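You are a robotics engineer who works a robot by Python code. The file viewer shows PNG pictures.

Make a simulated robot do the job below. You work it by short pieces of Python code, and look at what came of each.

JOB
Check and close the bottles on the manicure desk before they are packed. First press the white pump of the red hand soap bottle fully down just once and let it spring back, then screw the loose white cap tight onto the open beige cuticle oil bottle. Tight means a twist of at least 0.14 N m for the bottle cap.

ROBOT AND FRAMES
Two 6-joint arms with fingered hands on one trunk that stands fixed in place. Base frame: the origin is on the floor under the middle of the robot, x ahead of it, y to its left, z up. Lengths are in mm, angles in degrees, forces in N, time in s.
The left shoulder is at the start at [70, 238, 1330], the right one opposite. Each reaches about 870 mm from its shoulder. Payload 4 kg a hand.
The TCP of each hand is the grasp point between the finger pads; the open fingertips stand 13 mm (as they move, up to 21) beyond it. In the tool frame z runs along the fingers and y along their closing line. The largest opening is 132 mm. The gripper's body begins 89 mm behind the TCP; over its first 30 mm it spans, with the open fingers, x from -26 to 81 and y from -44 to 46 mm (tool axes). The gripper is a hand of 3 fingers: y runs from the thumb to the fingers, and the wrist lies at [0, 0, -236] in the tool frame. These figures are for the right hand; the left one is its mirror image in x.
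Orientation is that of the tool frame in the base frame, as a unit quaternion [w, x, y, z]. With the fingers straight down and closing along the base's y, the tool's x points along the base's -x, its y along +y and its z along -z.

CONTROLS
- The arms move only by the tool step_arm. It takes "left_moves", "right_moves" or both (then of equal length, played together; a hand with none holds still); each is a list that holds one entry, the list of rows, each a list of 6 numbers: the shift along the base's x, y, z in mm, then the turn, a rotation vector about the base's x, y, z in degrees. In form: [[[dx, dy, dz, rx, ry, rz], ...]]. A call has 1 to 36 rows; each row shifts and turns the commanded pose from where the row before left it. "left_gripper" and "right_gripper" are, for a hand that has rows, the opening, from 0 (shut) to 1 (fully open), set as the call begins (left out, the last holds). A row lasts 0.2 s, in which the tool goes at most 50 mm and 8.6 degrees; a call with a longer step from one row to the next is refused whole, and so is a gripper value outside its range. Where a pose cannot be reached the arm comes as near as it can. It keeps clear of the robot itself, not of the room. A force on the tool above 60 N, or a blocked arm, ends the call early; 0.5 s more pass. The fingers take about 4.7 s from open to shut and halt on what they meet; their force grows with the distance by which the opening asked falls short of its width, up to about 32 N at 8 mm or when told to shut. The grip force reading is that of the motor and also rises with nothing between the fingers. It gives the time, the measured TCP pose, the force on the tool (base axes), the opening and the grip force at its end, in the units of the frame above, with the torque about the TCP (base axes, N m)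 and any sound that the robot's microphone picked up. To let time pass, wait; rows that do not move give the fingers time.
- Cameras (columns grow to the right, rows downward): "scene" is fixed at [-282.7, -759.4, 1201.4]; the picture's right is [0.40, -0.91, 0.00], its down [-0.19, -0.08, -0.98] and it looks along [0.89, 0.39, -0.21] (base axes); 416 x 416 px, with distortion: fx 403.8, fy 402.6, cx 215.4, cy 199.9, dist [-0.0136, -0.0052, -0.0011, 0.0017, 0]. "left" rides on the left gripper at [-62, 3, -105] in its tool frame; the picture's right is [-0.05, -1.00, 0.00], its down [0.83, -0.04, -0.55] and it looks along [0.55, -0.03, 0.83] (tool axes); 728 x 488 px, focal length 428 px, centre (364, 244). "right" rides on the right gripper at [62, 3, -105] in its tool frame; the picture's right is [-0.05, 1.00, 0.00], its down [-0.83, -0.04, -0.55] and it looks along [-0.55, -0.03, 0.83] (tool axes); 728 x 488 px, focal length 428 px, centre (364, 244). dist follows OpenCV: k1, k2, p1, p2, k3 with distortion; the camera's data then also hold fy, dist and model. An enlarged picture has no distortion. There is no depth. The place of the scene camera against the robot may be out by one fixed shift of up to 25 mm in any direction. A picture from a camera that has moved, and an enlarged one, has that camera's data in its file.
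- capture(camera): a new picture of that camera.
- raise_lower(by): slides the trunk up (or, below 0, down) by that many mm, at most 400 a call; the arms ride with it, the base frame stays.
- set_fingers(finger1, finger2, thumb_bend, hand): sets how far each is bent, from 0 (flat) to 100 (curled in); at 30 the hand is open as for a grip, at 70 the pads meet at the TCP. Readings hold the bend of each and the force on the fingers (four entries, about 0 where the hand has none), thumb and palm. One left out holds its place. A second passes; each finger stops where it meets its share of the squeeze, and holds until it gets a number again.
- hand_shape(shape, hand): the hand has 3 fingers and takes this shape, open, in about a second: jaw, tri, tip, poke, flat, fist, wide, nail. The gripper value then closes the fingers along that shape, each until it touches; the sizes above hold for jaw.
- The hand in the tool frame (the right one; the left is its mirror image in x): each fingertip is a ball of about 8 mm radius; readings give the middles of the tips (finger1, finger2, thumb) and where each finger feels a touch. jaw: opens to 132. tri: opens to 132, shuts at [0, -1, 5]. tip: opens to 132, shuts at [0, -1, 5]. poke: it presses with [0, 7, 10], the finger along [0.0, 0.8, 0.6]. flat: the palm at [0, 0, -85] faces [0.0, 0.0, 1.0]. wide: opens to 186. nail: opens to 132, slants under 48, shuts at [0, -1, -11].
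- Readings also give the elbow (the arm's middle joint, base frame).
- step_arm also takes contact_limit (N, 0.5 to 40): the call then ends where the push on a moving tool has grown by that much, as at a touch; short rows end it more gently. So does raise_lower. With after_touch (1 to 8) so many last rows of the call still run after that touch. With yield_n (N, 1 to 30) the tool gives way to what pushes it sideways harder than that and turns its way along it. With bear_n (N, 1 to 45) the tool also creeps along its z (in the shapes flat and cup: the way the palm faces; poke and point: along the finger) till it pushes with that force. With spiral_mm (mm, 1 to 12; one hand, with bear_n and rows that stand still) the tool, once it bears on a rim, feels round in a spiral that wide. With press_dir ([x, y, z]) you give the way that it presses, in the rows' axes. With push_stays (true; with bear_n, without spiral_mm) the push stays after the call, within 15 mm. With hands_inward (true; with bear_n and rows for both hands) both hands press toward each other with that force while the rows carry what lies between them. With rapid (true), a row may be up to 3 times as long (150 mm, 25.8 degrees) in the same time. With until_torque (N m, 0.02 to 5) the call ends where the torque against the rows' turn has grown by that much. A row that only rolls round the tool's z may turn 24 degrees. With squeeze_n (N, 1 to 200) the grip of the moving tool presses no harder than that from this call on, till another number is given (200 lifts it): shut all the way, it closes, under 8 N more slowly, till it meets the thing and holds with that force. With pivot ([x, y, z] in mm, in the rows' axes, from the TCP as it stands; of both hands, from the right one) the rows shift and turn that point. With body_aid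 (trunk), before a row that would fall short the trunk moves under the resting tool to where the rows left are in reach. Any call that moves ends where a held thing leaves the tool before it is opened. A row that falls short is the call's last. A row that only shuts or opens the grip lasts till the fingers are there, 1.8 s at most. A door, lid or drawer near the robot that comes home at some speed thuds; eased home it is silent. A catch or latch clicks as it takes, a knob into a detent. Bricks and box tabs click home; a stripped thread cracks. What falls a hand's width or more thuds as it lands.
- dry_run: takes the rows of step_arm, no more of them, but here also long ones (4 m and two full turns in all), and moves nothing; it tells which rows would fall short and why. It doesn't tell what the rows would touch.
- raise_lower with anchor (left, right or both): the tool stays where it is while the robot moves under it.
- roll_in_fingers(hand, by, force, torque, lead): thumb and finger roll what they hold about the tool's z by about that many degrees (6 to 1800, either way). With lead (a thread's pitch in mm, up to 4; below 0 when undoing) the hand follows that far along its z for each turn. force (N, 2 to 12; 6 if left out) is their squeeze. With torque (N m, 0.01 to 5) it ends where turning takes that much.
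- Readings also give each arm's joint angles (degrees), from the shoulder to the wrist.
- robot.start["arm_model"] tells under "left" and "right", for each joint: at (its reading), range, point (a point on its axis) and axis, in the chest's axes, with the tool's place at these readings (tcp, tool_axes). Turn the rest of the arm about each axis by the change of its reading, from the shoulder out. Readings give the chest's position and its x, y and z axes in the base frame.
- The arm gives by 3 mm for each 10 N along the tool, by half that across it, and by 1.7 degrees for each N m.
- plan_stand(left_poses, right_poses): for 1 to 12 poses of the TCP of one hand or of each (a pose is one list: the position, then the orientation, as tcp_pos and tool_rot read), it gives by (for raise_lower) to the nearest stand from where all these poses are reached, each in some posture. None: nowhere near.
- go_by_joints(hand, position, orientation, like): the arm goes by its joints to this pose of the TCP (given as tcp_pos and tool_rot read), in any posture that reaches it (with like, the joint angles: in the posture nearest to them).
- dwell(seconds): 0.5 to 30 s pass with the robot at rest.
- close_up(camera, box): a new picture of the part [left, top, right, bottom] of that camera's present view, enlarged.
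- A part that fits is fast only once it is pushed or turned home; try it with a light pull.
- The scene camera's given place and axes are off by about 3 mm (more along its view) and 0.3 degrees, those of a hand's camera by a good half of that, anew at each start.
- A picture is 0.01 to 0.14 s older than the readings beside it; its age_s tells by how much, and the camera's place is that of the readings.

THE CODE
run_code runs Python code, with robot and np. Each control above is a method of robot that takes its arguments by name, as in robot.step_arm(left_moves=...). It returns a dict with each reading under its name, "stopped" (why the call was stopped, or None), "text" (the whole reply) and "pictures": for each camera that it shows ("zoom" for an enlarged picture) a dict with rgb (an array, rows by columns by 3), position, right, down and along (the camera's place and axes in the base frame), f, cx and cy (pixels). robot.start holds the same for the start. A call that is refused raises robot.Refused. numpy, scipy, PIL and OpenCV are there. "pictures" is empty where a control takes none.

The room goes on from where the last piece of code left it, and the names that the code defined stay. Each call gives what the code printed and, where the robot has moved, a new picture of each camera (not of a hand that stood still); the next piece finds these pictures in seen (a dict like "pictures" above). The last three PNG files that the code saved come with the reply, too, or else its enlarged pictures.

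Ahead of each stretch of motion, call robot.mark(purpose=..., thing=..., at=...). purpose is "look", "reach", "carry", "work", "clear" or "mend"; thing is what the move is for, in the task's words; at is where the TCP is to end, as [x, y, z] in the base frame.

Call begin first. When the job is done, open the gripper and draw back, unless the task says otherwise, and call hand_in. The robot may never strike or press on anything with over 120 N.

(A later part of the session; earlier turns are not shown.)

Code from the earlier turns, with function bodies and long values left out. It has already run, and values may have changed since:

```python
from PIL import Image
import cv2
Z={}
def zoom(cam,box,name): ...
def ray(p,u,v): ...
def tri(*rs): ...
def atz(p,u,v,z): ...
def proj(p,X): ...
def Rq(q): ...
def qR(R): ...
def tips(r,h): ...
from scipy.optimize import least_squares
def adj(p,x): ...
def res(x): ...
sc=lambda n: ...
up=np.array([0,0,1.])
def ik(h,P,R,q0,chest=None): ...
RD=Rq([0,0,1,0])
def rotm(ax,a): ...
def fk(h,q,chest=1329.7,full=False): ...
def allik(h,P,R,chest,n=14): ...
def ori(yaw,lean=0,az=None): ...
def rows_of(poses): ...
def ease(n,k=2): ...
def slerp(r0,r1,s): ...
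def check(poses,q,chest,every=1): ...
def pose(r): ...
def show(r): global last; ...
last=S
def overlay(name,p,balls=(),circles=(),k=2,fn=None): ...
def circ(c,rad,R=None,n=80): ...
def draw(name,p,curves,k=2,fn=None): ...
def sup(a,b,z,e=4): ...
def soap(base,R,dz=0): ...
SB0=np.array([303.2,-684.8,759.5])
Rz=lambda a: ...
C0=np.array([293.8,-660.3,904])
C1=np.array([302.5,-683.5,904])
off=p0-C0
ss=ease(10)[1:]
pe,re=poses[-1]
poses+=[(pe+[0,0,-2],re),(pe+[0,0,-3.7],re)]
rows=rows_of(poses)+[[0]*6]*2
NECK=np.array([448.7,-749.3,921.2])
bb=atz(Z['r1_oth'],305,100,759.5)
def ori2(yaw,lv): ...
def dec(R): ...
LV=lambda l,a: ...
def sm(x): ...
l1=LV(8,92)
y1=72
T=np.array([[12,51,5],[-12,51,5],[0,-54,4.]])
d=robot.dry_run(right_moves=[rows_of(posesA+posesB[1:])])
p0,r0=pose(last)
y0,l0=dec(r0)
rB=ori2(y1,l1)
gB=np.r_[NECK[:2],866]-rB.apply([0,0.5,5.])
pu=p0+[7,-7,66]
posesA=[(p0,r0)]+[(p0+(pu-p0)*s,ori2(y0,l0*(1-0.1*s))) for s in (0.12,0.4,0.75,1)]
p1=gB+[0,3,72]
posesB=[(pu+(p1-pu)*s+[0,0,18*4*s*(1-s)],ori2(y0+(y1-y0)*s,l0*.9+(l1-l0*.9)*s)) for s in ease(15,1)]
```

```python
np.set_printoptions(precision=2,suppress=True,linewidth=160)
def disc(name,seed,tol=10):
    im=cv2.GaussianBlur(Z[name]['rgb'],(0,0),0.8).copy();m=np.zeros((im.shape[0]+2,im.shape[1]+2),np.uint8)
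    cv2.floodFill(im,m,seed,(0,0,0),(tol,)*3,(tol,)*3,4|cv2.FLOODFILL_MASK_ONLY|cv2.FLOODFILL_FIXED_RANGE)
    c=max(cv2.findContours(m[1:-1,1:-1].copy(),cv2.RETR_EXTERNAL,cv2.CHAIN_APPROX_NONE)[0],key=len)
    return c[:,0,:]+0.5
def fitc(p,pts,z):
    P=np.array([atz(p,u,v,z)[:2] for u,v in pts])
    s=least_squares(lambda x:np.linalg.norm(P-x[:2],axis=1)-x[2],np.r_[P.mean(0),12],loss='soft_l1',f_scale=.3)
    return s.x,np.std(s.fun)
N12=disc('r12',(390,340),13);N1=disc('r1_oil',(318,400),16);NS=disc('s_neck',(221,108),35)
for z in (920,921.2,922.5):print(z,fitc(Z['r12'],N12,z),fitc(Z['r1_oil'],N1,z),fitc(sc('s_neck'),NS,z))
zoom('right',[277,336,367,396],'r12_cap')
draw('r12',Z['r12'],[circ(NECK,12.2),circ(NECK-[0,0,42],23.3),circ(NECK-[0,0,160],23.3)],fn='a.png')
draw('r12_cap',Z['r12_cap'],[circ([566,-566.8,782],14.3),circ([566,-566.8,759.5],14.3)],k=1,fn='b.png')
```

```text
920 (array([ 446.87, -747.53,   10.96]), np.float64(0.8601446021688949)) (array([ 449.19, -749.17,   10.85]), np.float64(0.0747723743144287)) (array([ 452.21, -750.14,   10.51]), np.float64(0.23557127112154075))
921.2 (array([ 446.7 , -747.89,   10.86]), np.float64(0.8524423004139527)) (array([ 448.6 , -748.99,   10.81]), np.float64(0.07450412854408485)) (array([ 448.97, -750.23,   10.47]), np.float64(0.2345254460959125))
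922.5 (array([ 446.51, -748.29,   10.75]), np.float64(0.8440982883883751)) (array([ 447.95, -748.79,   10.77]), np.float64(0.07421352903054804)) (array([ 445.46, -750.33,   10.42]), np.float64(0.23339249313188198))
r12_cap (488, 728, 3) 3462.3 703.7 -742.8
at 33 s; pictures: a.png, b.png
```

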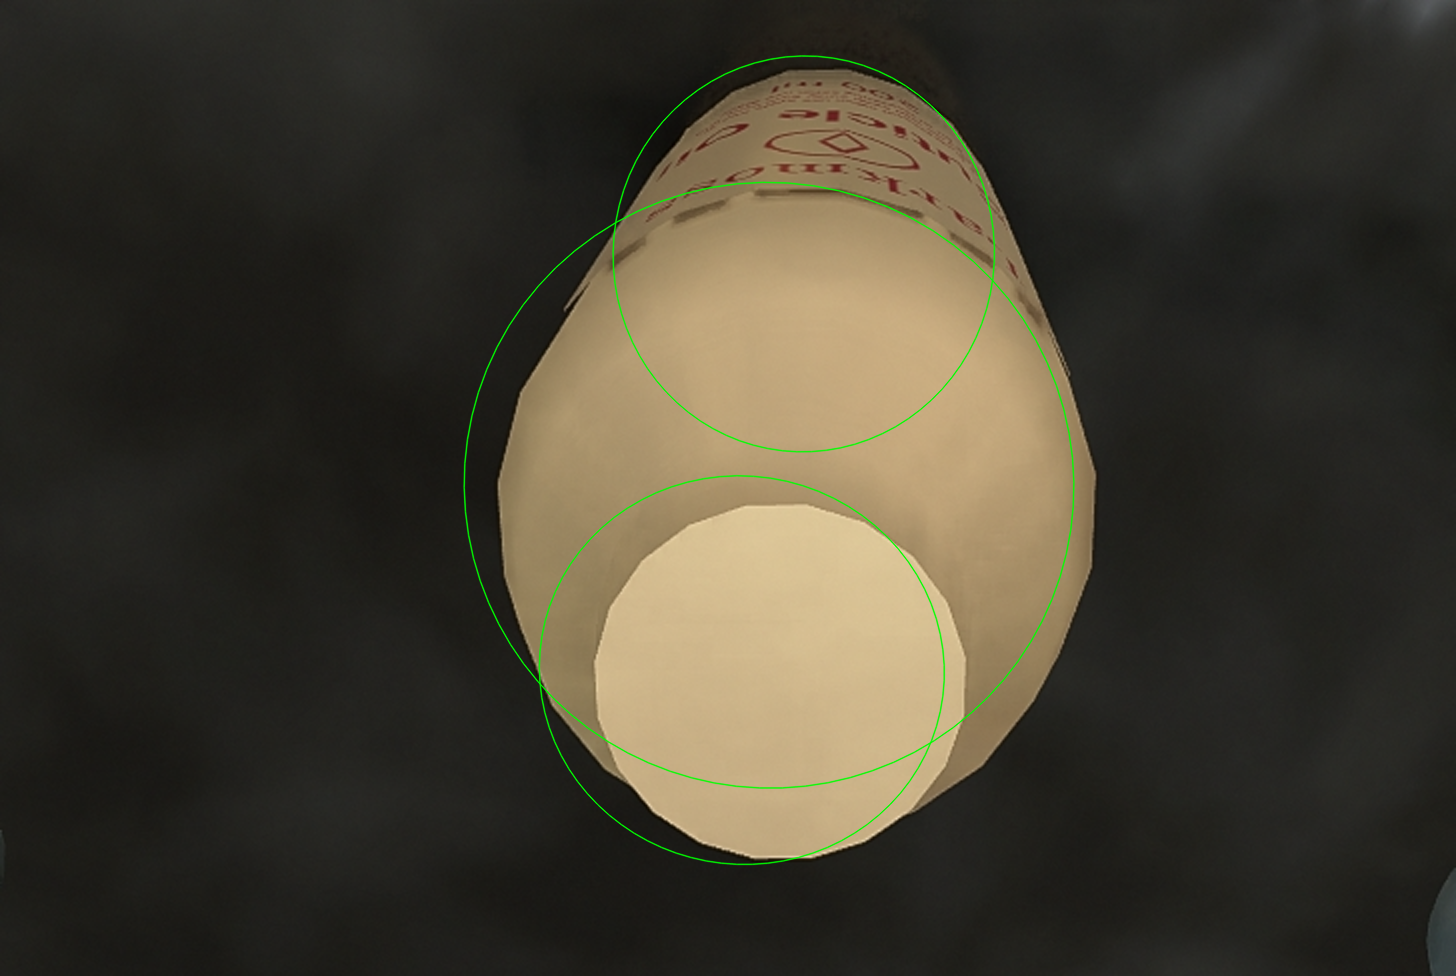

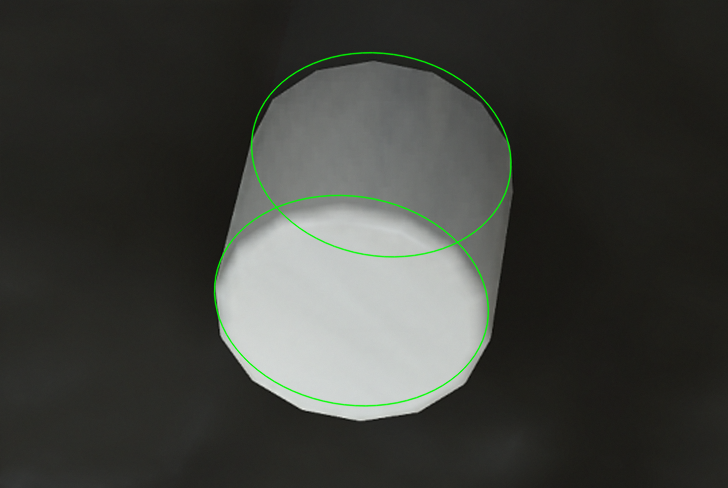

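```python
p0,r0=pose(last);gB=np.array([446.9,-748.4,866])-r0.apply([0,0.3,5.])
poses=[(p0+(gB-p0)*s,r0) for s in ease(5)]
show(robot.step_arm(right_moves=[rows_of(poses)],right_gripper=0.48))
show(robot.step_arm(right_moves=[[[0]*6]*3],right_gripper=0.0,squeeze_n=14))
print(gB,tips(last,'right'))
zoom('scene',[306,252,416,362],'s13')
```

```text
stopped: None
time: 34.7
right_tcp_pos: [447.5, -745.8, 871.5]
right_tool_rot: [-0.039, -0.586, 0.807, -0.058]
right_contact_force: [-0.6, -0.6, 0.3]
right_wrist_torque: [-0.02, -0.01, 0.0]
right_opening: 63.0
right_grip_force: 0.1
right_shape: jaw
right_bend: [51.0, 51.0, 51.0]
right_finger forces: [0.0, 0.0, 0.0, 0.0, 0.0, 0.0]
right_fingertips: [[12.5, 39.6, 5.0], [-11.8, 39.6, 5.3], [-0.2, -40.4, 4.1]]
right_joint angles: [-58.4, 121.3, 0.0, 47.7, -37.0, 58.0, -18.6]
right_elbow: [227.7, -509.5, 1227.0]
right joints allow a turn about the tool's z of: [190.0, -150.0]
trunk travel left (down, up): [-609.0, 331.0]
chest position: [3.9, -1.4, 1162.4]
chest axes: [[1.0, 0.0, -0.0031], [0.0, 1.0, 0.0014], [0.0031, -0.0014, 1.0]]
stopped: None
time: 36.8
right_tcp_pos: [447.5, -745.8, 871.3]
right_tool_rot: [-0.041, -0.587, 0.807, -0.058]
right_contact_force: [-0.8, -0.5, -0.1]
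right_mean force: [-0.07, -0.06, -0.16]
right_wrist_torque: [0.01, 0.0, -0.03]
right_opening: 36.8
right_grip_force: 11.4
right_shape: jaw
right_bend: [59.0, 60.0, 59.0]
right_finger forces: [5.1, 4.5, 0.0, 0.1, 9.8, 0.0]
right_fingertips: [[12.2, 27.2, 4.7], [-11.4, 25.2, 4.7], [0.1, -26.9, 3.5]]
right_touch: [[9.1, 21.3, 5.1], [-9.3, 19.2, 6.1], [0.6, -20.1, 4.8]]
right_joint angles: [-58.5, 121.4, 0.0, 47.7, -36.9, 58.1, -18.6]
right_elbow: [227.7, -509.5, 1227.0]
right joints allow a turn about the tool's z of: [190.0, -150.0]
trunk travel left (down, up): [-609.0, 331.0]
chest position: [4.0, -1.5, 1162.4]
chest axes: [[1.0, 0.0, -0.0032], [0.0, 1.0, 0.0015], [0.0032, -0.0015, 1.0]]
[ 447.15 -747.79  870.96] [[ 417.87 -749.67  867.05]
 [ 427.05 -728.05  863.97]
 [ 473.07 -754.59  869.07]]
s13 (416, 416, 3) 1507.7 -337.4 -195.4
at 37 s; pictures: scene, right, 098_zoom.png
```

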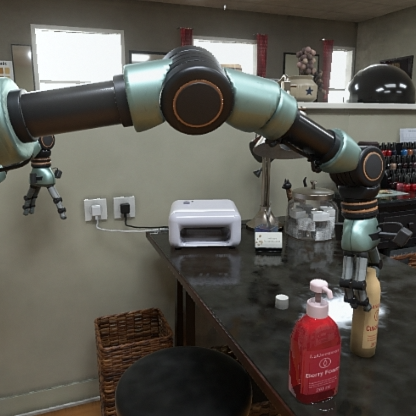

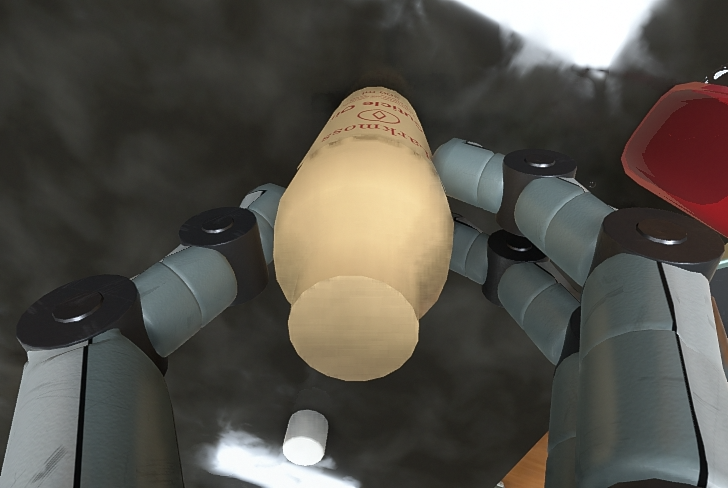

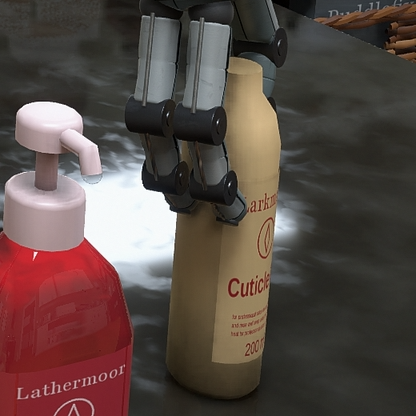

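```python
p0,r0=pose(last);D=np.array([-10,28,0.])
poses=[(p0,r0)]+[(p0+D*s+[0,0,h],Rz(8*s)*r0) for s,h in ((0,3),(0.15,5),(0.45,5),(0.75,5),(0.95,3.5),(1,1.3),(1,-0.6))]
robot.mark(purpose='carry',thing='beige cuticle oil bottle',at=[float(x) for x in poses[-1][0]])
show(robot.step_arm(right_moves=[rows_of(poses)+[[0]*6]*2]))
print(poses[-1][0],tips(last,'right'))
zoom('scene',[296,252,406,362],'s14')
```

```text
stopped: None
time: 38.7
right_tcp_pos: [437.5, -720.5, 869.9]
right_tool_rot: [-0.037, -0.64, 0.766, -0.058]
right_contact_force: [-1.0, 0.1, -3.0]
right_mean force: [0.18, -0.09, -2.19]
right_wrist_torque: [-0.01, 0.05, 0.04]
right_opening: 35.8
right_grip_force: 14.2
right_shape: jaw
right_bend: [59.0, 60.0, 59.0]
right_finger forces: [6.6, 5.7, 0.0, 0.0, 12.2, 0.0]
right_fingertips: [[11.8, 25.8, 5.0], [-11.4, 25.2, 4.7], [0.1, -26.9, 3.5]]
right_touch: [[9.6, 21.9, 4.7], [-9.1, 19.8, 4.6], [1.5, -20.6, 4.4]]
right_joint angles: [-45.3, 115.8, 0.0, 61.3, -53.5, 56.7, -15.3]
right_elbow: [188.6, -525.4, 1240.4]
right joints allow a turn about the tool's z of: [180.0, -150.0]
trunk travel left (down, up): [-609.0, 331.0]
chest position: [4.0, -1.7, 1162.4]
chest axes: [[1.0, 0.0, -0.0032], [0.0, 1.0, 0.0017], [0.0032, -0.0017, 1.0]]
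[ 437.5 -717.8  870.7] [[ 410.1  -728.17  865.42]
 [ 414.83 -705.61  862.71]
 [ 464.01 -725.78  867.56]]
s14 (416, 416, 3) 1508.9 -300.3 -195.5
at 39 s; pictures: scene, right, 101_zoom.png
```

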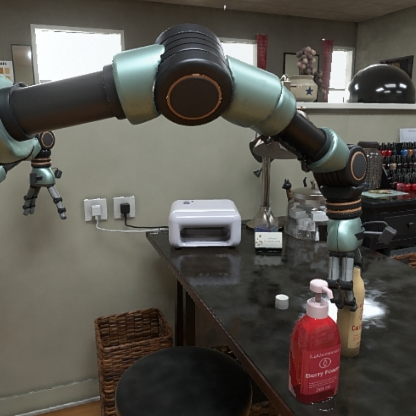

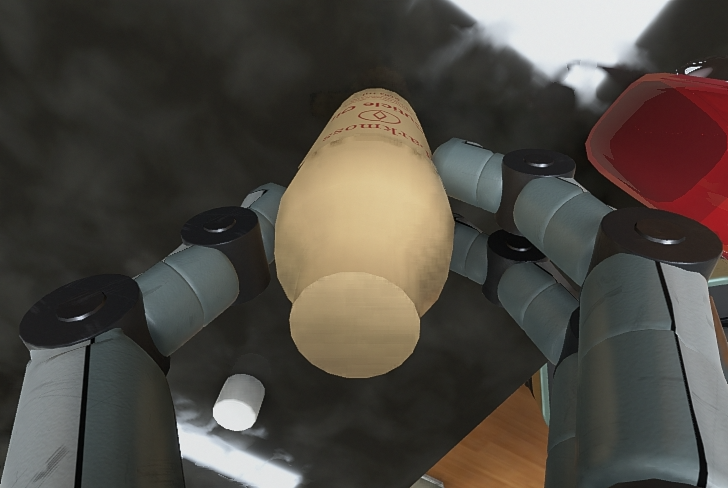

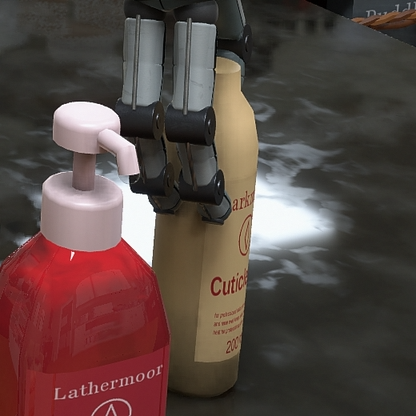

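```python
show(robot.step_arm(right_moves=[[[0,0,-0.7,0,0,0]]*4+[[0]*6]*2],contact_limit=2.0))
```

```text
stopped: stopped in row 3 (right hand): the force on the tool changed by as much as was asked; the commanded pose now lies on the row's line, as far along as the tool got
time: 39.9
right_tcp_pos: [437.3, -720.4, 869.9]
right_tool_rot: [-0.037, -0.64, 0.766, -0.058]
right_contact_force: [0.3, 0.2, -1.0]
right_wrist_torque: [0.02, 0.02, -0.01]
right_opening: 35.8
right_grip_force: 14.5
right_shape: jaw
right_bend: [59.0, 60.0, 59.0]
right_finger forces: [6.6, 5.9, 0.1, 0.0, 12.5, 0.0]
right_fingertips: [[11.8, 25.8, 5.0], [-11.4, 25.2, 4.7], [0.1, -26.9, 3.5]]
right_touch: [[9.6, 22.4, 4.8], [-8.9, 19.2, 5.2], [0.7, -20.5, 3.6]]
right_joint angles: [-45.4, 115.8, 0.0, 61.3, -53.4, 56.7, -15.4]
right_elbow: [188.6, -525.4, 1240.4]
right joints allow a turn about the tool's z of: [180.0, -150.0]
trunk travel left (down, up): [-609.0, 331.0]
chest position: [3.9, -1.5, 1162.5]
chest axes: [[1.0, 0.0, -0.0031], [0.0, 1.0, 0.0015], [0.0031, -0.0015, 1.0]]
stopped in row 3 (right hand): the force on the tool changed by as much as was asked; the commanded pose now lies on the row's line, as far along as the tool got
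at 40 s; pictures: scene
```

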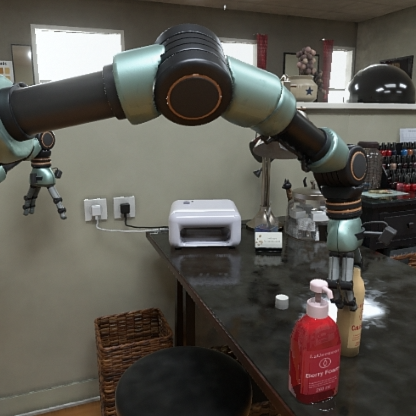

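```python
CAP=np.array([565.6,-566.3,783.0])
p0,r0=pose(last);y0,l0=dec(r0)
pu=p0+[0,2,74]
posesA=[(p0,r0)]+[(p0+(pu-p0)*s,ori2(y0+10*s*s,l0*(1-0.2*s))) for s in (0.12,0.4,0.72,1)]
p1=np.r_[CAP[:2],925.]
posesB=[(pu+(p1-pu)*s+[0,0,22*4*s*(1-s)],ori2(y0+10+(172-y0-10)*s,l0*.8*(1-s))) for s in ease(11,1)]
poses=posesA+posesB[1:]
q=check(poses,last['right_joint angles'],1162.4,3)
print(np.linalg.norm(np.array(rows_of(poses))[:,3:],axis=1).max())
for p,r in posesB[:6]:print((p+r.apply([[12,40,5],[-12,40,5],[0,-41,4.]])).ravel())
d=robot.dry_run(right_moves=[rows_of(poses)+[[0,0,-12,0,0,0]]]);print(d['text'])
if 'every row' in d['text']:
    robot.mark(purpose='clear',thing='beige cuticle oil bottle',at=[float(x) for x in pu])
    show(robot.step_arm(right_moves=[[[0]*6]],right_gripper=0.5))
    R15=last
    zoom('scene',[296,252,406,362],'s15')
    zoom('right',[130,70,600,400],'r15')
```

```text
0 [ 437.3 -720.4  869.9] [-48.11 117.11   0.    59.4  -50.26  56.22 -17.09] err 0.0 d 582 elb [ 198.68 -522.49 1238.14]
3 [ 437.3  -718.96  923.18] [-38.84 116.26   0.    59.45 -54.6   64.68 -21.85] err 0.0 d 582 elb [ 182.21 -524.63 1254.59]
6 [ 456.55 -695.58  952.28] [-38.08 120.4    0.    59.55 -50.74  67.73 -37.97] err 0.0 d 582 elb [ 193.53 -513.66 1272.07]
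9 [ 495.04 -649.95  957.17] [-43.51 128.15   0.    59.36 -40.93  66.8  -61.03] err 0.0 d 582 elb [ 227.96 -489.23 1285.9 ]
12 [ 533.52 -604.32  946.23] [-50.54 135.69   0.    57.19 -30.48  65.44 -85.24] err 0.0 d 587 elb [ 266.04 -461.06 1285.55]
15 [ 565.6 -566.3  925. ] [ -57.78  141.8     0.     53.44  -21.42   64.53 -106.06] err 0.0 d 595 elb [ 298.98 -435.37 1271.87]
8.248304333112772
[ 397.31 -730.74  939.66  397.43 -706.88  937.04  478.35 -718.98  940.52]
[ 404.68 -725.93  943.16  403.07 -702.12  940.66  484.67 -708.43  943.42]
[ 420.   -716.1   948.73  414.98 -692.73  946.5   496.68 -687.38  947.99]
[ 436.07 -705.86  952.4   427.75 -683.43  950.47  507.87 -666.5   950.93]
[ 452.84 -695.11  954.15  441.38 -674.08  952.55  518.26 -645.9   952.26]
[ 470.21 -683.76  954.01  455.85 -664.57  952.74  527.91 -625.69  951.96]
every row is in reach
right fingertips at the last pose, as now bent (base frame): [[574.0, -593.0, 908.0], [550.0, -589.0, 908.0], [569.0, -539.0, 910.0]]
stopped: None
time: 41.2
right_tcp_pos: [437.4, -720.6, 870.1]
right_tool_rot: [-0.037, -0.64, 0.766, -0.058]
right_contact_force: [0.6, 0.6, -1.4]
right_mean force: [0.28, 0.07, -0.11]
right_wrist_torque: [-0.05, 0.01, -0.02]
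right_opening: 65.5
right_grip_force: 0.0
right_shape: jaw
right_bend: [50.0, 50.0, 50.0]
right_finger forces: [0.0, 0.0, 0.0, 0.1, 0.0, 0.0]
right_fingertips: [[12.7, 41.6, 4.6], [-11.9, 41.4, 5.1], [-0.1, -41.7, 4.5]]
right_joint angles: [-45.4, 115.8, 0.0, 61.2, -53.4, 56.7, -15.4]
right_elbow: [188.6, -525.4, 1240.4]
right joints allow a turn about the tool's z of: [180.0, -150.0]
trunk travel left (down, up): [-609.0, 331.0]
chest position: [3.8, -1.4, 1162.4]
chest axes: [[1.0, 0.0, -0.003], [0.0, 1.0, 0.0014], [0.003, -0.0014, 1.0]]
s15 (416, 416, 3) 1508.9 -300.3 -195.5
r15 (488, 728, 3) 633.0 362.5 257.3
at 41 s; pictures: scene, right, 107_zoom.png, 108_zoom.png
```

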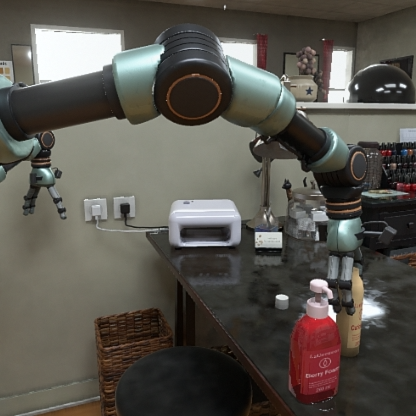

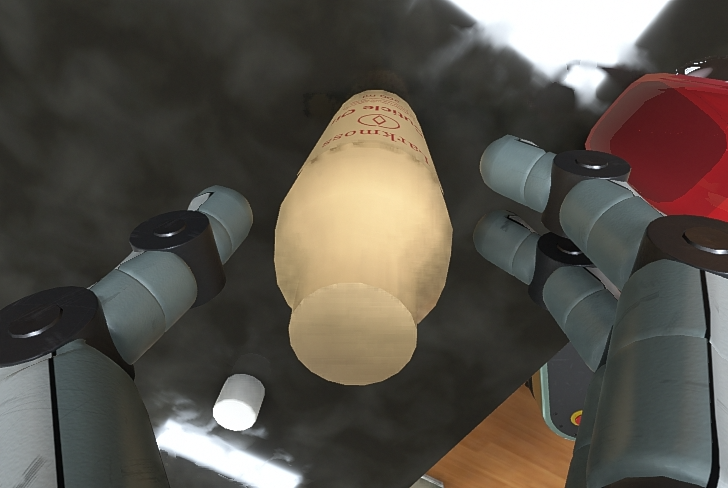

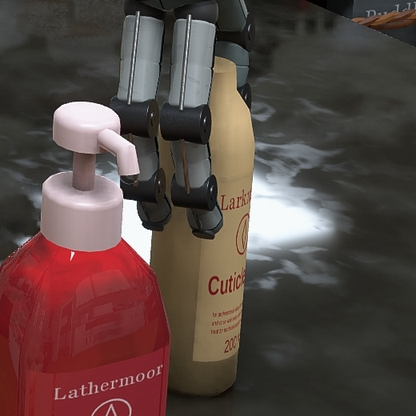

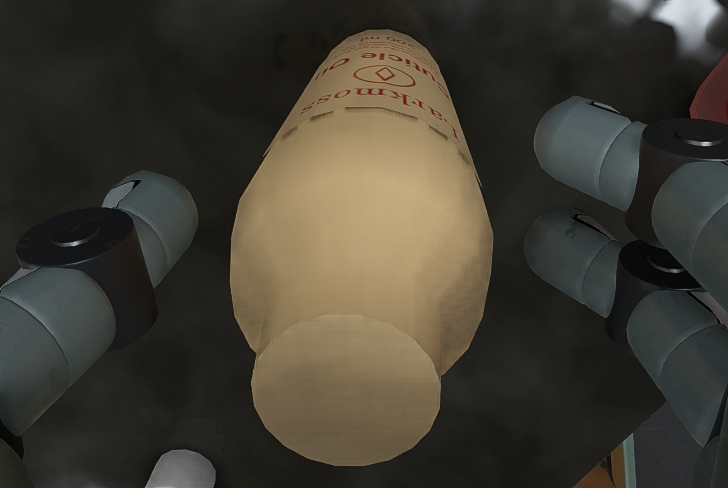

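```python
robot.mark(purpose='reach',thing='loose white cap',at=[565.6,-566.3,779])
show(robot.step_arm(right_moves=[rows_of(poses)]))
R16=last
uv=proj(last['pictures']['right'],CAP-[0,0,10]) if 'right' in last['pictures'] else None;print(uv)
zoom('right',[int(uv[0])-75,max(0,int(uv[1])-50),int(uv[0])+75,max(0,int(uv[1])-50)+100],'r16_cap')
zoom('scene',[296,252,406,362],'s16')
zoom('scene',[330,255,380,305],'s16_neck')
```

```text
stopped: None
time: 44.6
right_tcp_pos: [565.4, -563.9, 925.7]
right_tool_rot: [-0.004, 0.998, -0.07, -0.002]
right_contact_force: [0.9, -0.4, -0.1]
right_wrist_torque: [-0.01, 0.0, 0.0]
right_opening: 65.6
right_grip_force: 0.0
right_shape: jaw
right_bend: [50.0, 50.0, 50.0]
right_finger forces: [0.0, 0.0, 0.1, 0.1, 0.0, 0.0]
right_fingertips: [[12.7, 41.6, 4.6], [-11.9, 41.4, 5.1], [-0.1, -41.7, 4.5]]
right_joint angles: [-56.3, 141.4, 0.0, 55.2, -22.2, 64.4, -105.4]
right_elbow: [293.6, -437.9, 1277.7]
right joints allow a turn about the tool's z of: [270.0, -60.0]
trunk travel left (down, up): [-609.0, 331.0]
chest position: [4.4, -0.9, 1162.4]
chest axes: [[1.0, -0.0001, -0.0035], [0.0001, 1.0, 0.001], [0.0035, -0.001, 1.0]]
None
Traceback (most recent call last):
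  File "code36", line 6, in <module>
    zoom('right',[int(uv[0])-75,max(0,int(uv[1])-50),int(uv[0])+75,max(0,int(uv[1])-50)+100],'r16_cap')
                      ~~^^^
TypeError: 'NoneType' object is not subscriptable
at 45 s; pictures: scene, right
```

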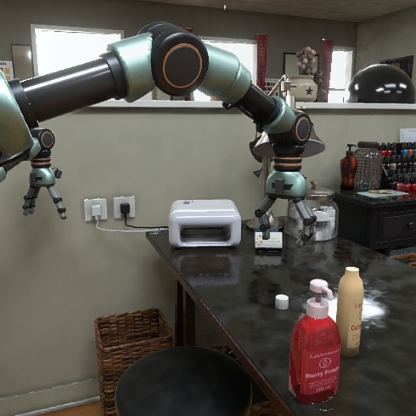

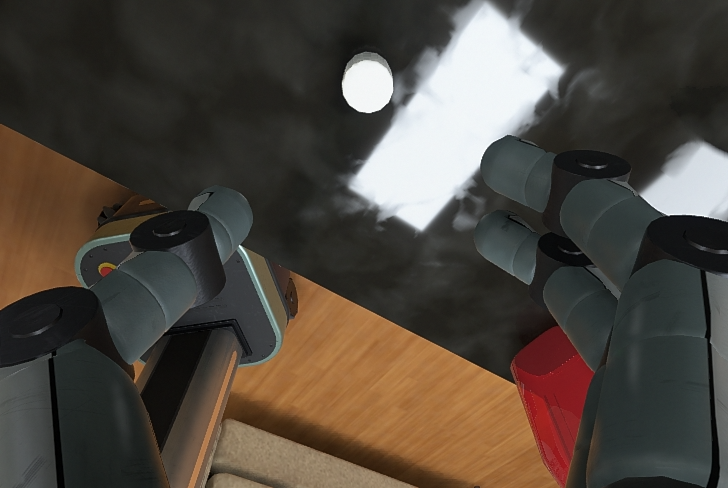

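```python
zoom('right',[293,33,443,133],'r16_cap')
zoom('scene',[296,252,406,362],'s16')
zoom('scene',[330,255,380,305],'s16_neck')
draw('r16_cap',Z['r16_cap'],[circ([565.6,-566.3,782],14.3),circ([565.6,-566.3,759.5],14.3)],k=1,fn='a.png')
uv=proj(sc('s16_neck'),[436,-721,921.2]);NS2=disc('s16_neck',(int(uv[0]),int(uv[1])),35)
print(fitc(sc('s16_neck'),NS2,921.2))
print(fitc(Z['r15'],[(252,385),(441,398),(337,314),(345,466),(285,328),(419,344),(272,433),(414,443)],921.2))
print(fitc(Z['r12'],[(297.5,332),(483,330),(388,252),(391,429),(320,281),(456,278),(327,406),(456,406)],921.2))
Image.fromarray(np.hstack([Z['s16']['rgb'],Z['s16_neck']['rgb']])).save('b.png')
```

```text
r16_cap (488, 728, 3) 2077.4 344.6 1025.4
s16 (416, 416, 3) 1508.9 -300.3 -195.5
s16_neck (416, 416, 3) 3330.7 -945.1 -456.8
(array([ 439.  , -722.38,   10.5 ]), np.float64(0.21252340375217835))
(array([ 438.43, -718.2 ,   11.32]), np.float64(0.10448919753076805))
(array([ 446.68, -747.85,   11.25]), np.float64(0.07192937472104685))
at 45 s; pictures: a.png, b.png
```

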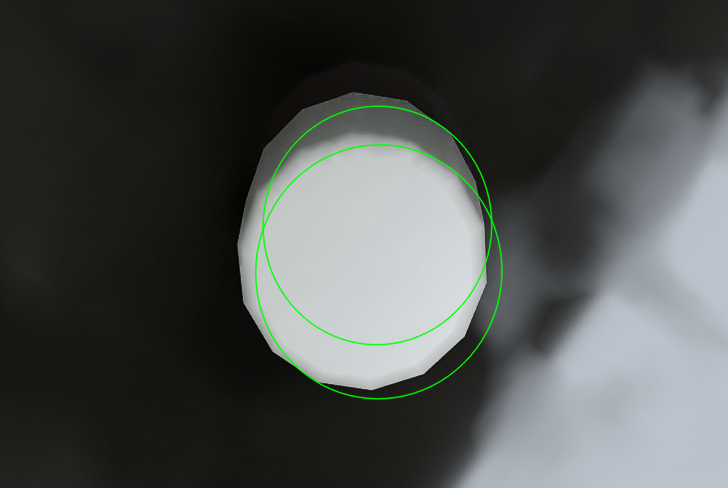

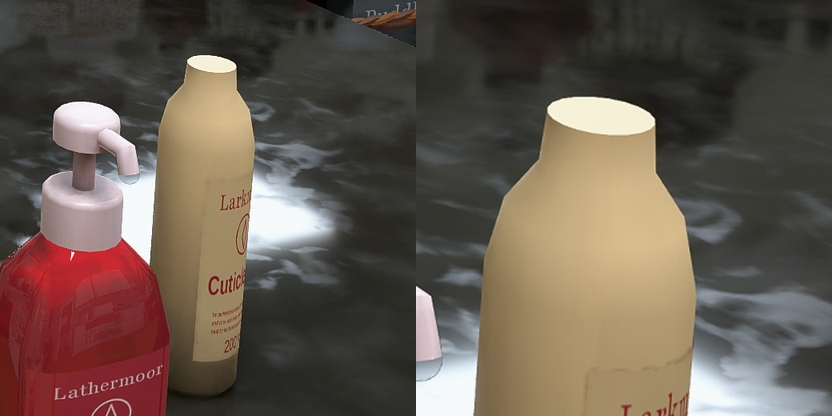

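```python
show(robot.raise_lower(by=-130))
R17=last
zoom('right',[190,100,560,348],'r17')
zoom('scene',[245,255,320,330],'s17')
CAPR=np.array([566.8,-565.2])
overlay('r17',Z['r17'],balls=[(t,8) for t in tips(last,'right')],circles=[(np.r_[CAPR,782],14.3),(np.r_[CAPR,759.5],14.3)],fn='a.png')
overlay('s17',sc('s17'),balls=[(t,8) for t in tips(last,'right')],circles=[(np.r_[CAPR,782],14.3),(np.r_[CAPR,759.5],14.3)],fn='b.png')
```

```text
stopped: None
time: 46.8
right_tcp_pos: [565.2, -565.1, 797.5]
right_tool_rot: [-0.005, 0.997, -0.073, -0.001]
right_contact_force: [0.8, 0.4, 0.2]
right_wrist_torque: [-0.04, 0.01, 0.01]
right_opening: 65.6
right_grip_force: 0.0
right_shape: jaw
right_bend: [50.0, 50.0, 50.0]
right_finger forces: [0.1, 0.0, 0.0, 0.0, 0.1, 0.0]
right_fingertips: [[12.7, 41.6, 4.6], [-11.9, 41.4, 5.1], [-0.1, -41.7, 4.5]]
right_joint angles: [-55.9, 141.4, 0.0, 55.3, -22.3, 64.4, -105.2]
right_elbow: [293.0, -437.4, 1148.4]
trunk travel left (down, up): [-479.0, 461.0]
chest position: [3.2, -1.4, 1031.5]
chest axes: [[1.0, 0.0, -0.0032], [0.0, 1.0, 0.0009], [0.0032, -0.0009, 1.0]]
r17 (488, 728, 3) 842.2 342.4 283.4
s17 (416, 416, 3) 2221.7 -161.5 -304.3
at 47 s; pictures: scene, right, left, a.png, b.png
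```

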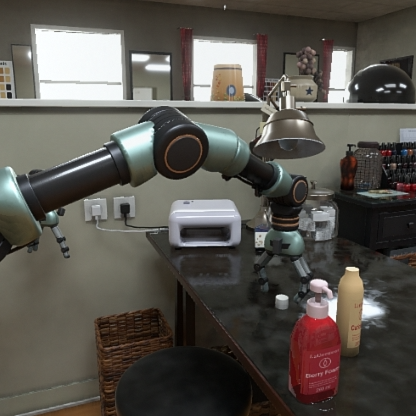

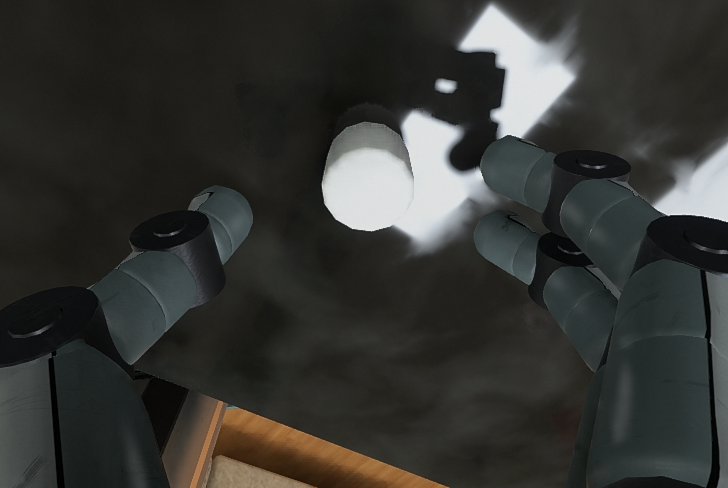

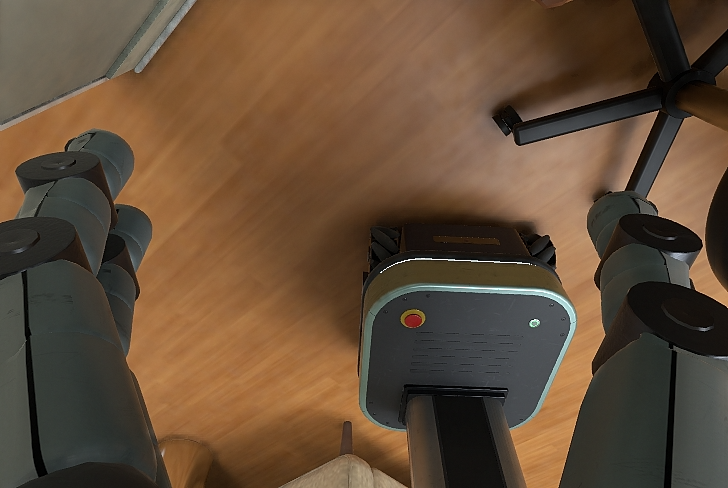

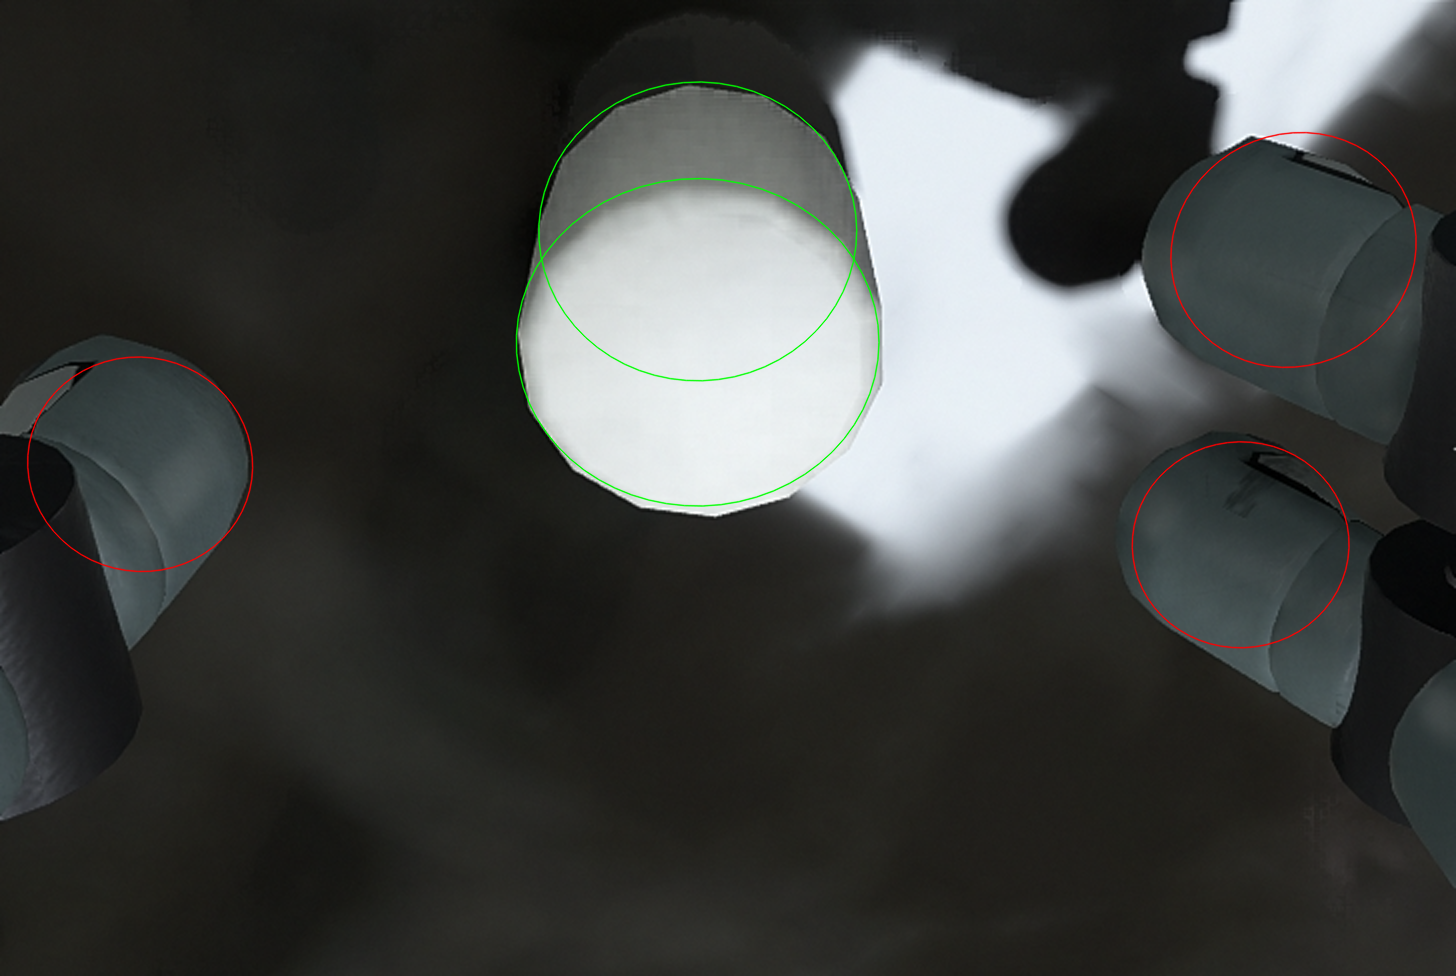

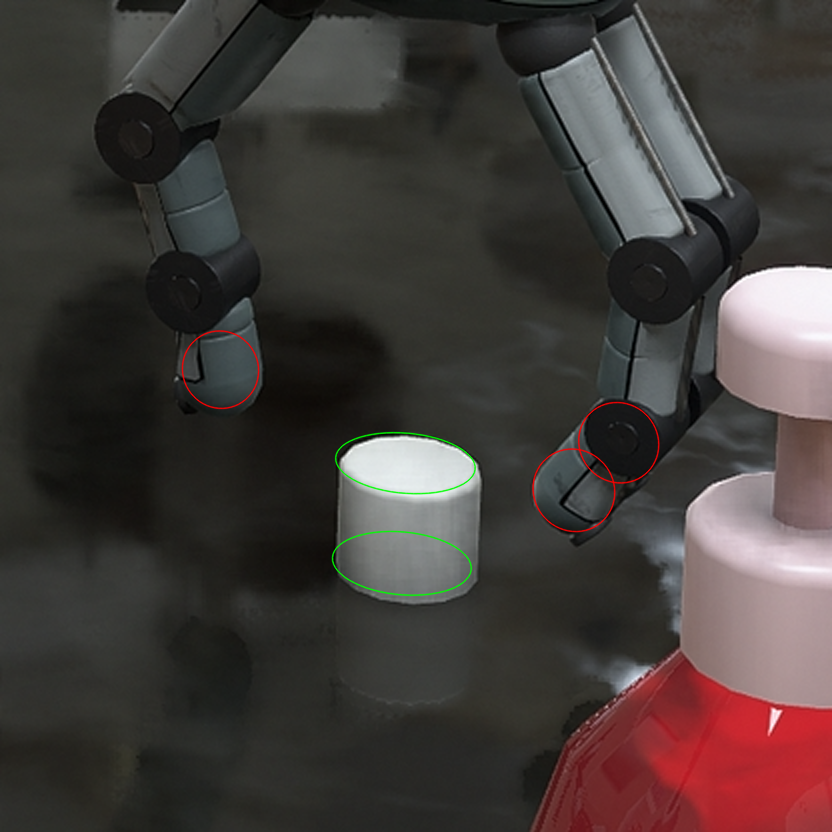

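```python
p0,r0=pose(last);print(dec(r0));rC=ori(172);gC=np.array([566.1,-564.9,777.3])
poses=[(p0+(gC-p0)*s,slerp(r0,rC,s)) for s in ease(4)]
show(robot.step_arm(right_moves=[rows_of(poses)],right_gripper=0.28))
print(tips(last,'right'))
if abs(last['right_tcp_pos'][2]-777.3)<2 and np.linalg.norm(np.array(last['right_tcp_pos'][:2])-gC[:2])<2.5:
    show(robot.step_arm(right_moves=[[[0]*6]*4],right_gripper=0.0,squeeze_n=200))
R18=last;print(tips(last,'right'),dec(pose(last)[1]))
zoom('right',[250,120,490,280],'r18')
zoom('scene',[257,275,307,325],'s18')
```

```text
(np.float64(171.62459097543305), array([ 0.07, -0.58]))
stopped: None
time: 48.0
right_tcp_pos: [566.0, -562.8, 778.5]
right_tool_rot: [-0.001, 0.998, -0.068, -0.001]
right_contact_force: [0.1, -0.3, 0.3]
right_wrist_torque: [-0.01, 0.01, -0.01]
right_opening: 37.2
right_grip_force: 0.0
right_shape: jaw
right_bend: [59.0, 59.0, 59.0]
right_finger forces: [0.0, 0.1, 0.0, 0.0, 0.0, 0.0]
right_fingertips: [[12.4, 25.6, 4.9], [-12.3, 25.0, 4.6], [-0.6, -26.4, 3.6]]
right_joint angles: [-58.2, 141.6, 0.0, 55.6, -21.6, 62.0, -105.7]
right_elbow: [296.6, -437.8, 1141.7]
right joints allow a turn about the tool's z of: [270.0, -60.0]
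trunk travel left (down, up): [-479.0, 461.0]
chest position: [3.5, -1.4, 1031.5]
chest axes: [[1.0, 0.0, -0.0035], [0.0, 1.0, 0.001], [0.0035, -0.001, 1.0]]
[[ 574.8  -589.83  773.53]
 [ 550.41 -585.89  773.88]
 [ 568.98 -536.55  774.95]]
stopped: None
time: 49.8
right_tcp_pos: [566.5, -564.5, 777.2]
right_tool_rot: [-0.001, 0.998, -0.068, -0.001]
right_contact_force: [-0.2, -0.2, 0.1]
right_mean force: [0.12, -0.36, 0.07]
right_wrist_torque: [0.02, 0.0, 0.03]
right_opening: 20.4
right_grip_force: 32.2
right_shape: jaw
right_bend: [65.0, 64.0, 64.0]
right_finger forces: [17.5, 15.6, 0.0, 0.0, 30.4, 0.0]
right_fingertips: [[11.5, 17.1, 5.1], [-11.9, 17.8, 5.0], [0.0, -18.0, 3.0]]
right_touch: [[8.5, 12.6, 4.7], [-8.2, 14.5, 5.1], [-1.4, -12.1, 3.3]]
right_joint angles: [-58.3, 141.6, 0.0, 55.5, -21.6, 62.0, -105.8]
right_elbow: [300.1, -437.1, 1138.4]
right joints allow a turn about the tool's z of: [270.0, -60.0]
trunk travel left (down, up): [-479.0, 461.0]
chest position: [3.5, -1.4, 1031.5]
chest axes: [[1.0, 0.0, -0.0035], [0.0, 1.0, 0.001], [0.0035, -0.001, 1.0]]
[[ 575.56 -582.99  772.04]
 [ 552.29 -580.51  772.19]
 [ 568.94 -546.66  774.23]] (np.float64(172.2042075265223), array([ 0.11, -0.12]))
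r18 (488, 728, 3) 1298.4 345.8 377.5
s18 (416, 416, 3) 3336.3 -342.7 -623.4
at 50 s; pictures: scene, right, 121_zoom.png, 122_zoom.png
```

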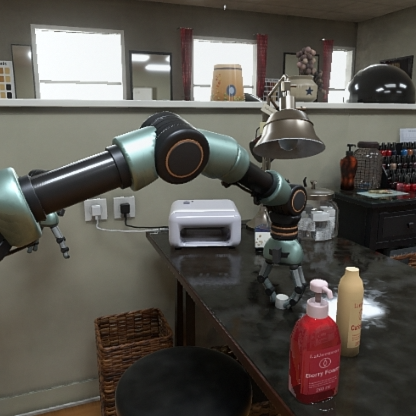

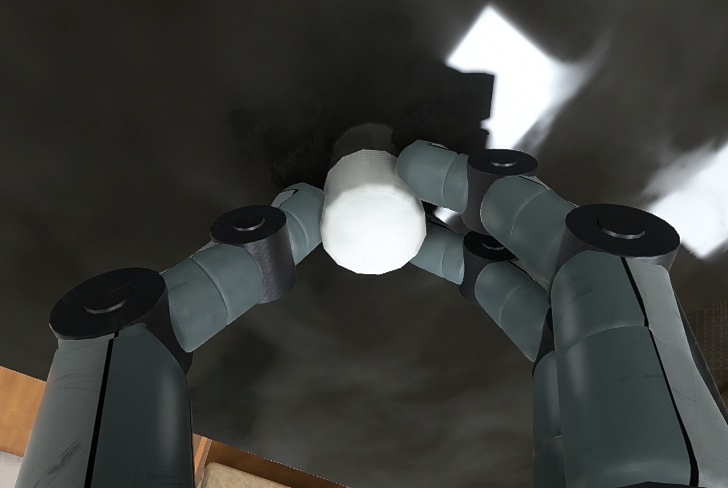

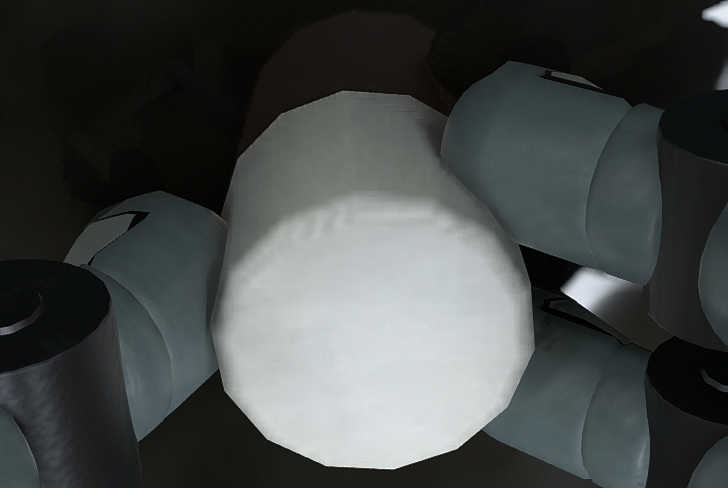

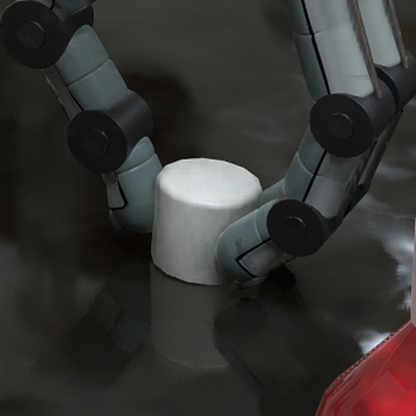

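```python
NK=np.array([439.0,-720.6,921.2])
robot.mark(purpose='carry',thing='loose white cap',at=[439,-720,935])
show(robot.raise_lower(by=140))
p0,r0=pose(last);y0,l0=dec(r0);rN=ori(219);p1=NK+[0,0,18+9]-rN.apply([0,1.5,0])
poses=[(np.r_[(p0+(p1-p0)*s)[:2],p0[2]+(p1[2]-p0[2])*sm(s*1.6)+12*4*s*(1-s)],slerp(r0,rN,s)) for s in ease(10)]
check(poses,last['right_joint angles'],1171.5,2)
rows=rows_of(poses)+[[0]*6]*2
d=robot.dry_run(right_moves=[rows+[[0,0,-30,0,0,0]]]);print(d['text'])
if 'every row' in d['text'] and last['right_opening']>15:
    show(robot.step_arm(right_moves=[rows]))
    R19=last;print(p1,dec(pose(last)[1]))
    zoom('right',[235,100,505,280],'r19')
    zoom('scene',[323,235,383,295],'s19')
```

```text
stopped: None
time: 52.1
right_tcp_pos: [566.5, -563.1, 916.8]
right_tool_rot: [-0.001, 0.998, -0.068, -0.001]
right_contact_force: [0.3, -0.7, -0.3]
right_wrist_torque: [0.03, 0.02, -0.03]
right_opening: 20.4
right_grip_force: 32.1
right_shape: jaw
right_bend: [65.0, 64.0, 64.0]
right_finger forces: [17.2, 15.8, 0.0, 0.1, 30.2, 0.0]
right_fingertips: [[11.5, 17.1, 5.1], [-11.9, 17.8, 5.0], [0.0, -18.0, 3.0]]
right_touch: [[8.9, 13.3, 4.8], [-8.3, 13.1, 5.8], [-0.8, -12.3, 2.9]]
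right_joint angles: [-58.4, 141.5, 0.0, 55.5, -21.6, 61.9, -105.9]
right_elbow: [301.1, -439.3, 1279.9]
trunk travel left (down, up): [-619.0, 321.0]
chest position: [4.5, -1.9, 1172.2]
chest axes: [[1.0, 0.0, -0.0039], [0.0, 1.0, 0.0011], [0.0039, -0.0011, 1.0]]
0 [ 566.5 -563.1  916.8] [ -59.88  142.15    0.     53.47  -20.2    62.81 -106.49] err 0.0 d 595 elb [ 303.88 -433.8  1273.13]
2 [ 550.44 -582.64  925.32] [ -57.08  138.99    0.     54.66  -23.45   63.55 -113.17] err 0.0 d 593 elb [ 289.24 -447.47 1278.33]
4 [ 518.33 -621.73  948.4 ] [ -51.06  132.83    0.     55.23  -30.09   66.82 -126.82] err 0.0 d 591 elb [ 258.25 -472.21 1285.69]
6 [ 486.22 -660.81  959.45] [ -47.08  127.14    0.     53.6   -35.33   69.85 -141.7 ] err 0.0 d 595 elb [ 232.05 -492.67 1281.87]
8 [ 454.11 -699.89  953.45] [ -46.35  122.09    0.     49.97  -38.09   71.47 -158.22] err 0.0 d 602 elb [ 213.8  -508.75 1267.86]
10 [ 438.06 -719.43  948.2 ] [ -47.17  119.99    0.     47.16  -38.21   72.14 -167.2 ] err 0.0 d 607 elb [ 207.8  -514.79 1258.95]
every row is in reach
right fingertips at the last pose, as now bent (base frame): [[458.0, -726.0, 913.0], [440.0, -742.0, 913.0], [426.0, -706.0, 915.0]]
stopped: None
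time: 54.5
right_tcp_pos: [437.8, -720.2, 949.2]
right_tool_rot: [0.001, 0.942, 0.336, -0.001]
right_contact_force: [0.3, 0.4, 0.5]
right_mean force: [-0.87, -0.21, -0.38]
right_wrist_torque: [-0.04, -0.04, -0.01]
right_opening: 20.4
right_grip_force: 31.9
right_shape: jaw
right_bend: [65.0, 65.0, 64.0]
right_finger forces: [16.9, 15.6, 0.0, 0.1, 30.1, 0.1]
right_fingertips: [[11.5, 17.1, 5.1], [-11.9, 17.8, 5.0], [0.0, -18.0, 3.0]]
right_touch: [[9.1, 12.9, 5.0], [-8.6, 13.7, 5.4], [-0.9, -12.8, 4.4]]
right_joint angles: [-44.5, 118.9, 0.0, 49.1, -41.0, 72.0, -166.2]
right_elbow: [199.8, -516.7, 1264.3]
right joints allow a turn about the tool's z of: [330.0, 0.0]
trunk travel left (down, up): [-619.0, 321.0]
chest position: [4.4, -2.3, 1173.4]
chest axes: [[1.0, 0.0, -0.0031], [0.0, 1.0, 0.0014], [0.0031, -0.0014, 1.0]]
[ 438.06 -719.43  948.2 ] (np.float64(-140.73859544838317), array([0.07, 0.15]))
r19 (488, 728, 3) 1154.1 347.8 389.6
s19 (416, 416, 3) 2777.9 -739.6 -242.9
at 55 s; pictures: scene, right, left, 127_zoom.png, 128_zoom.png
```

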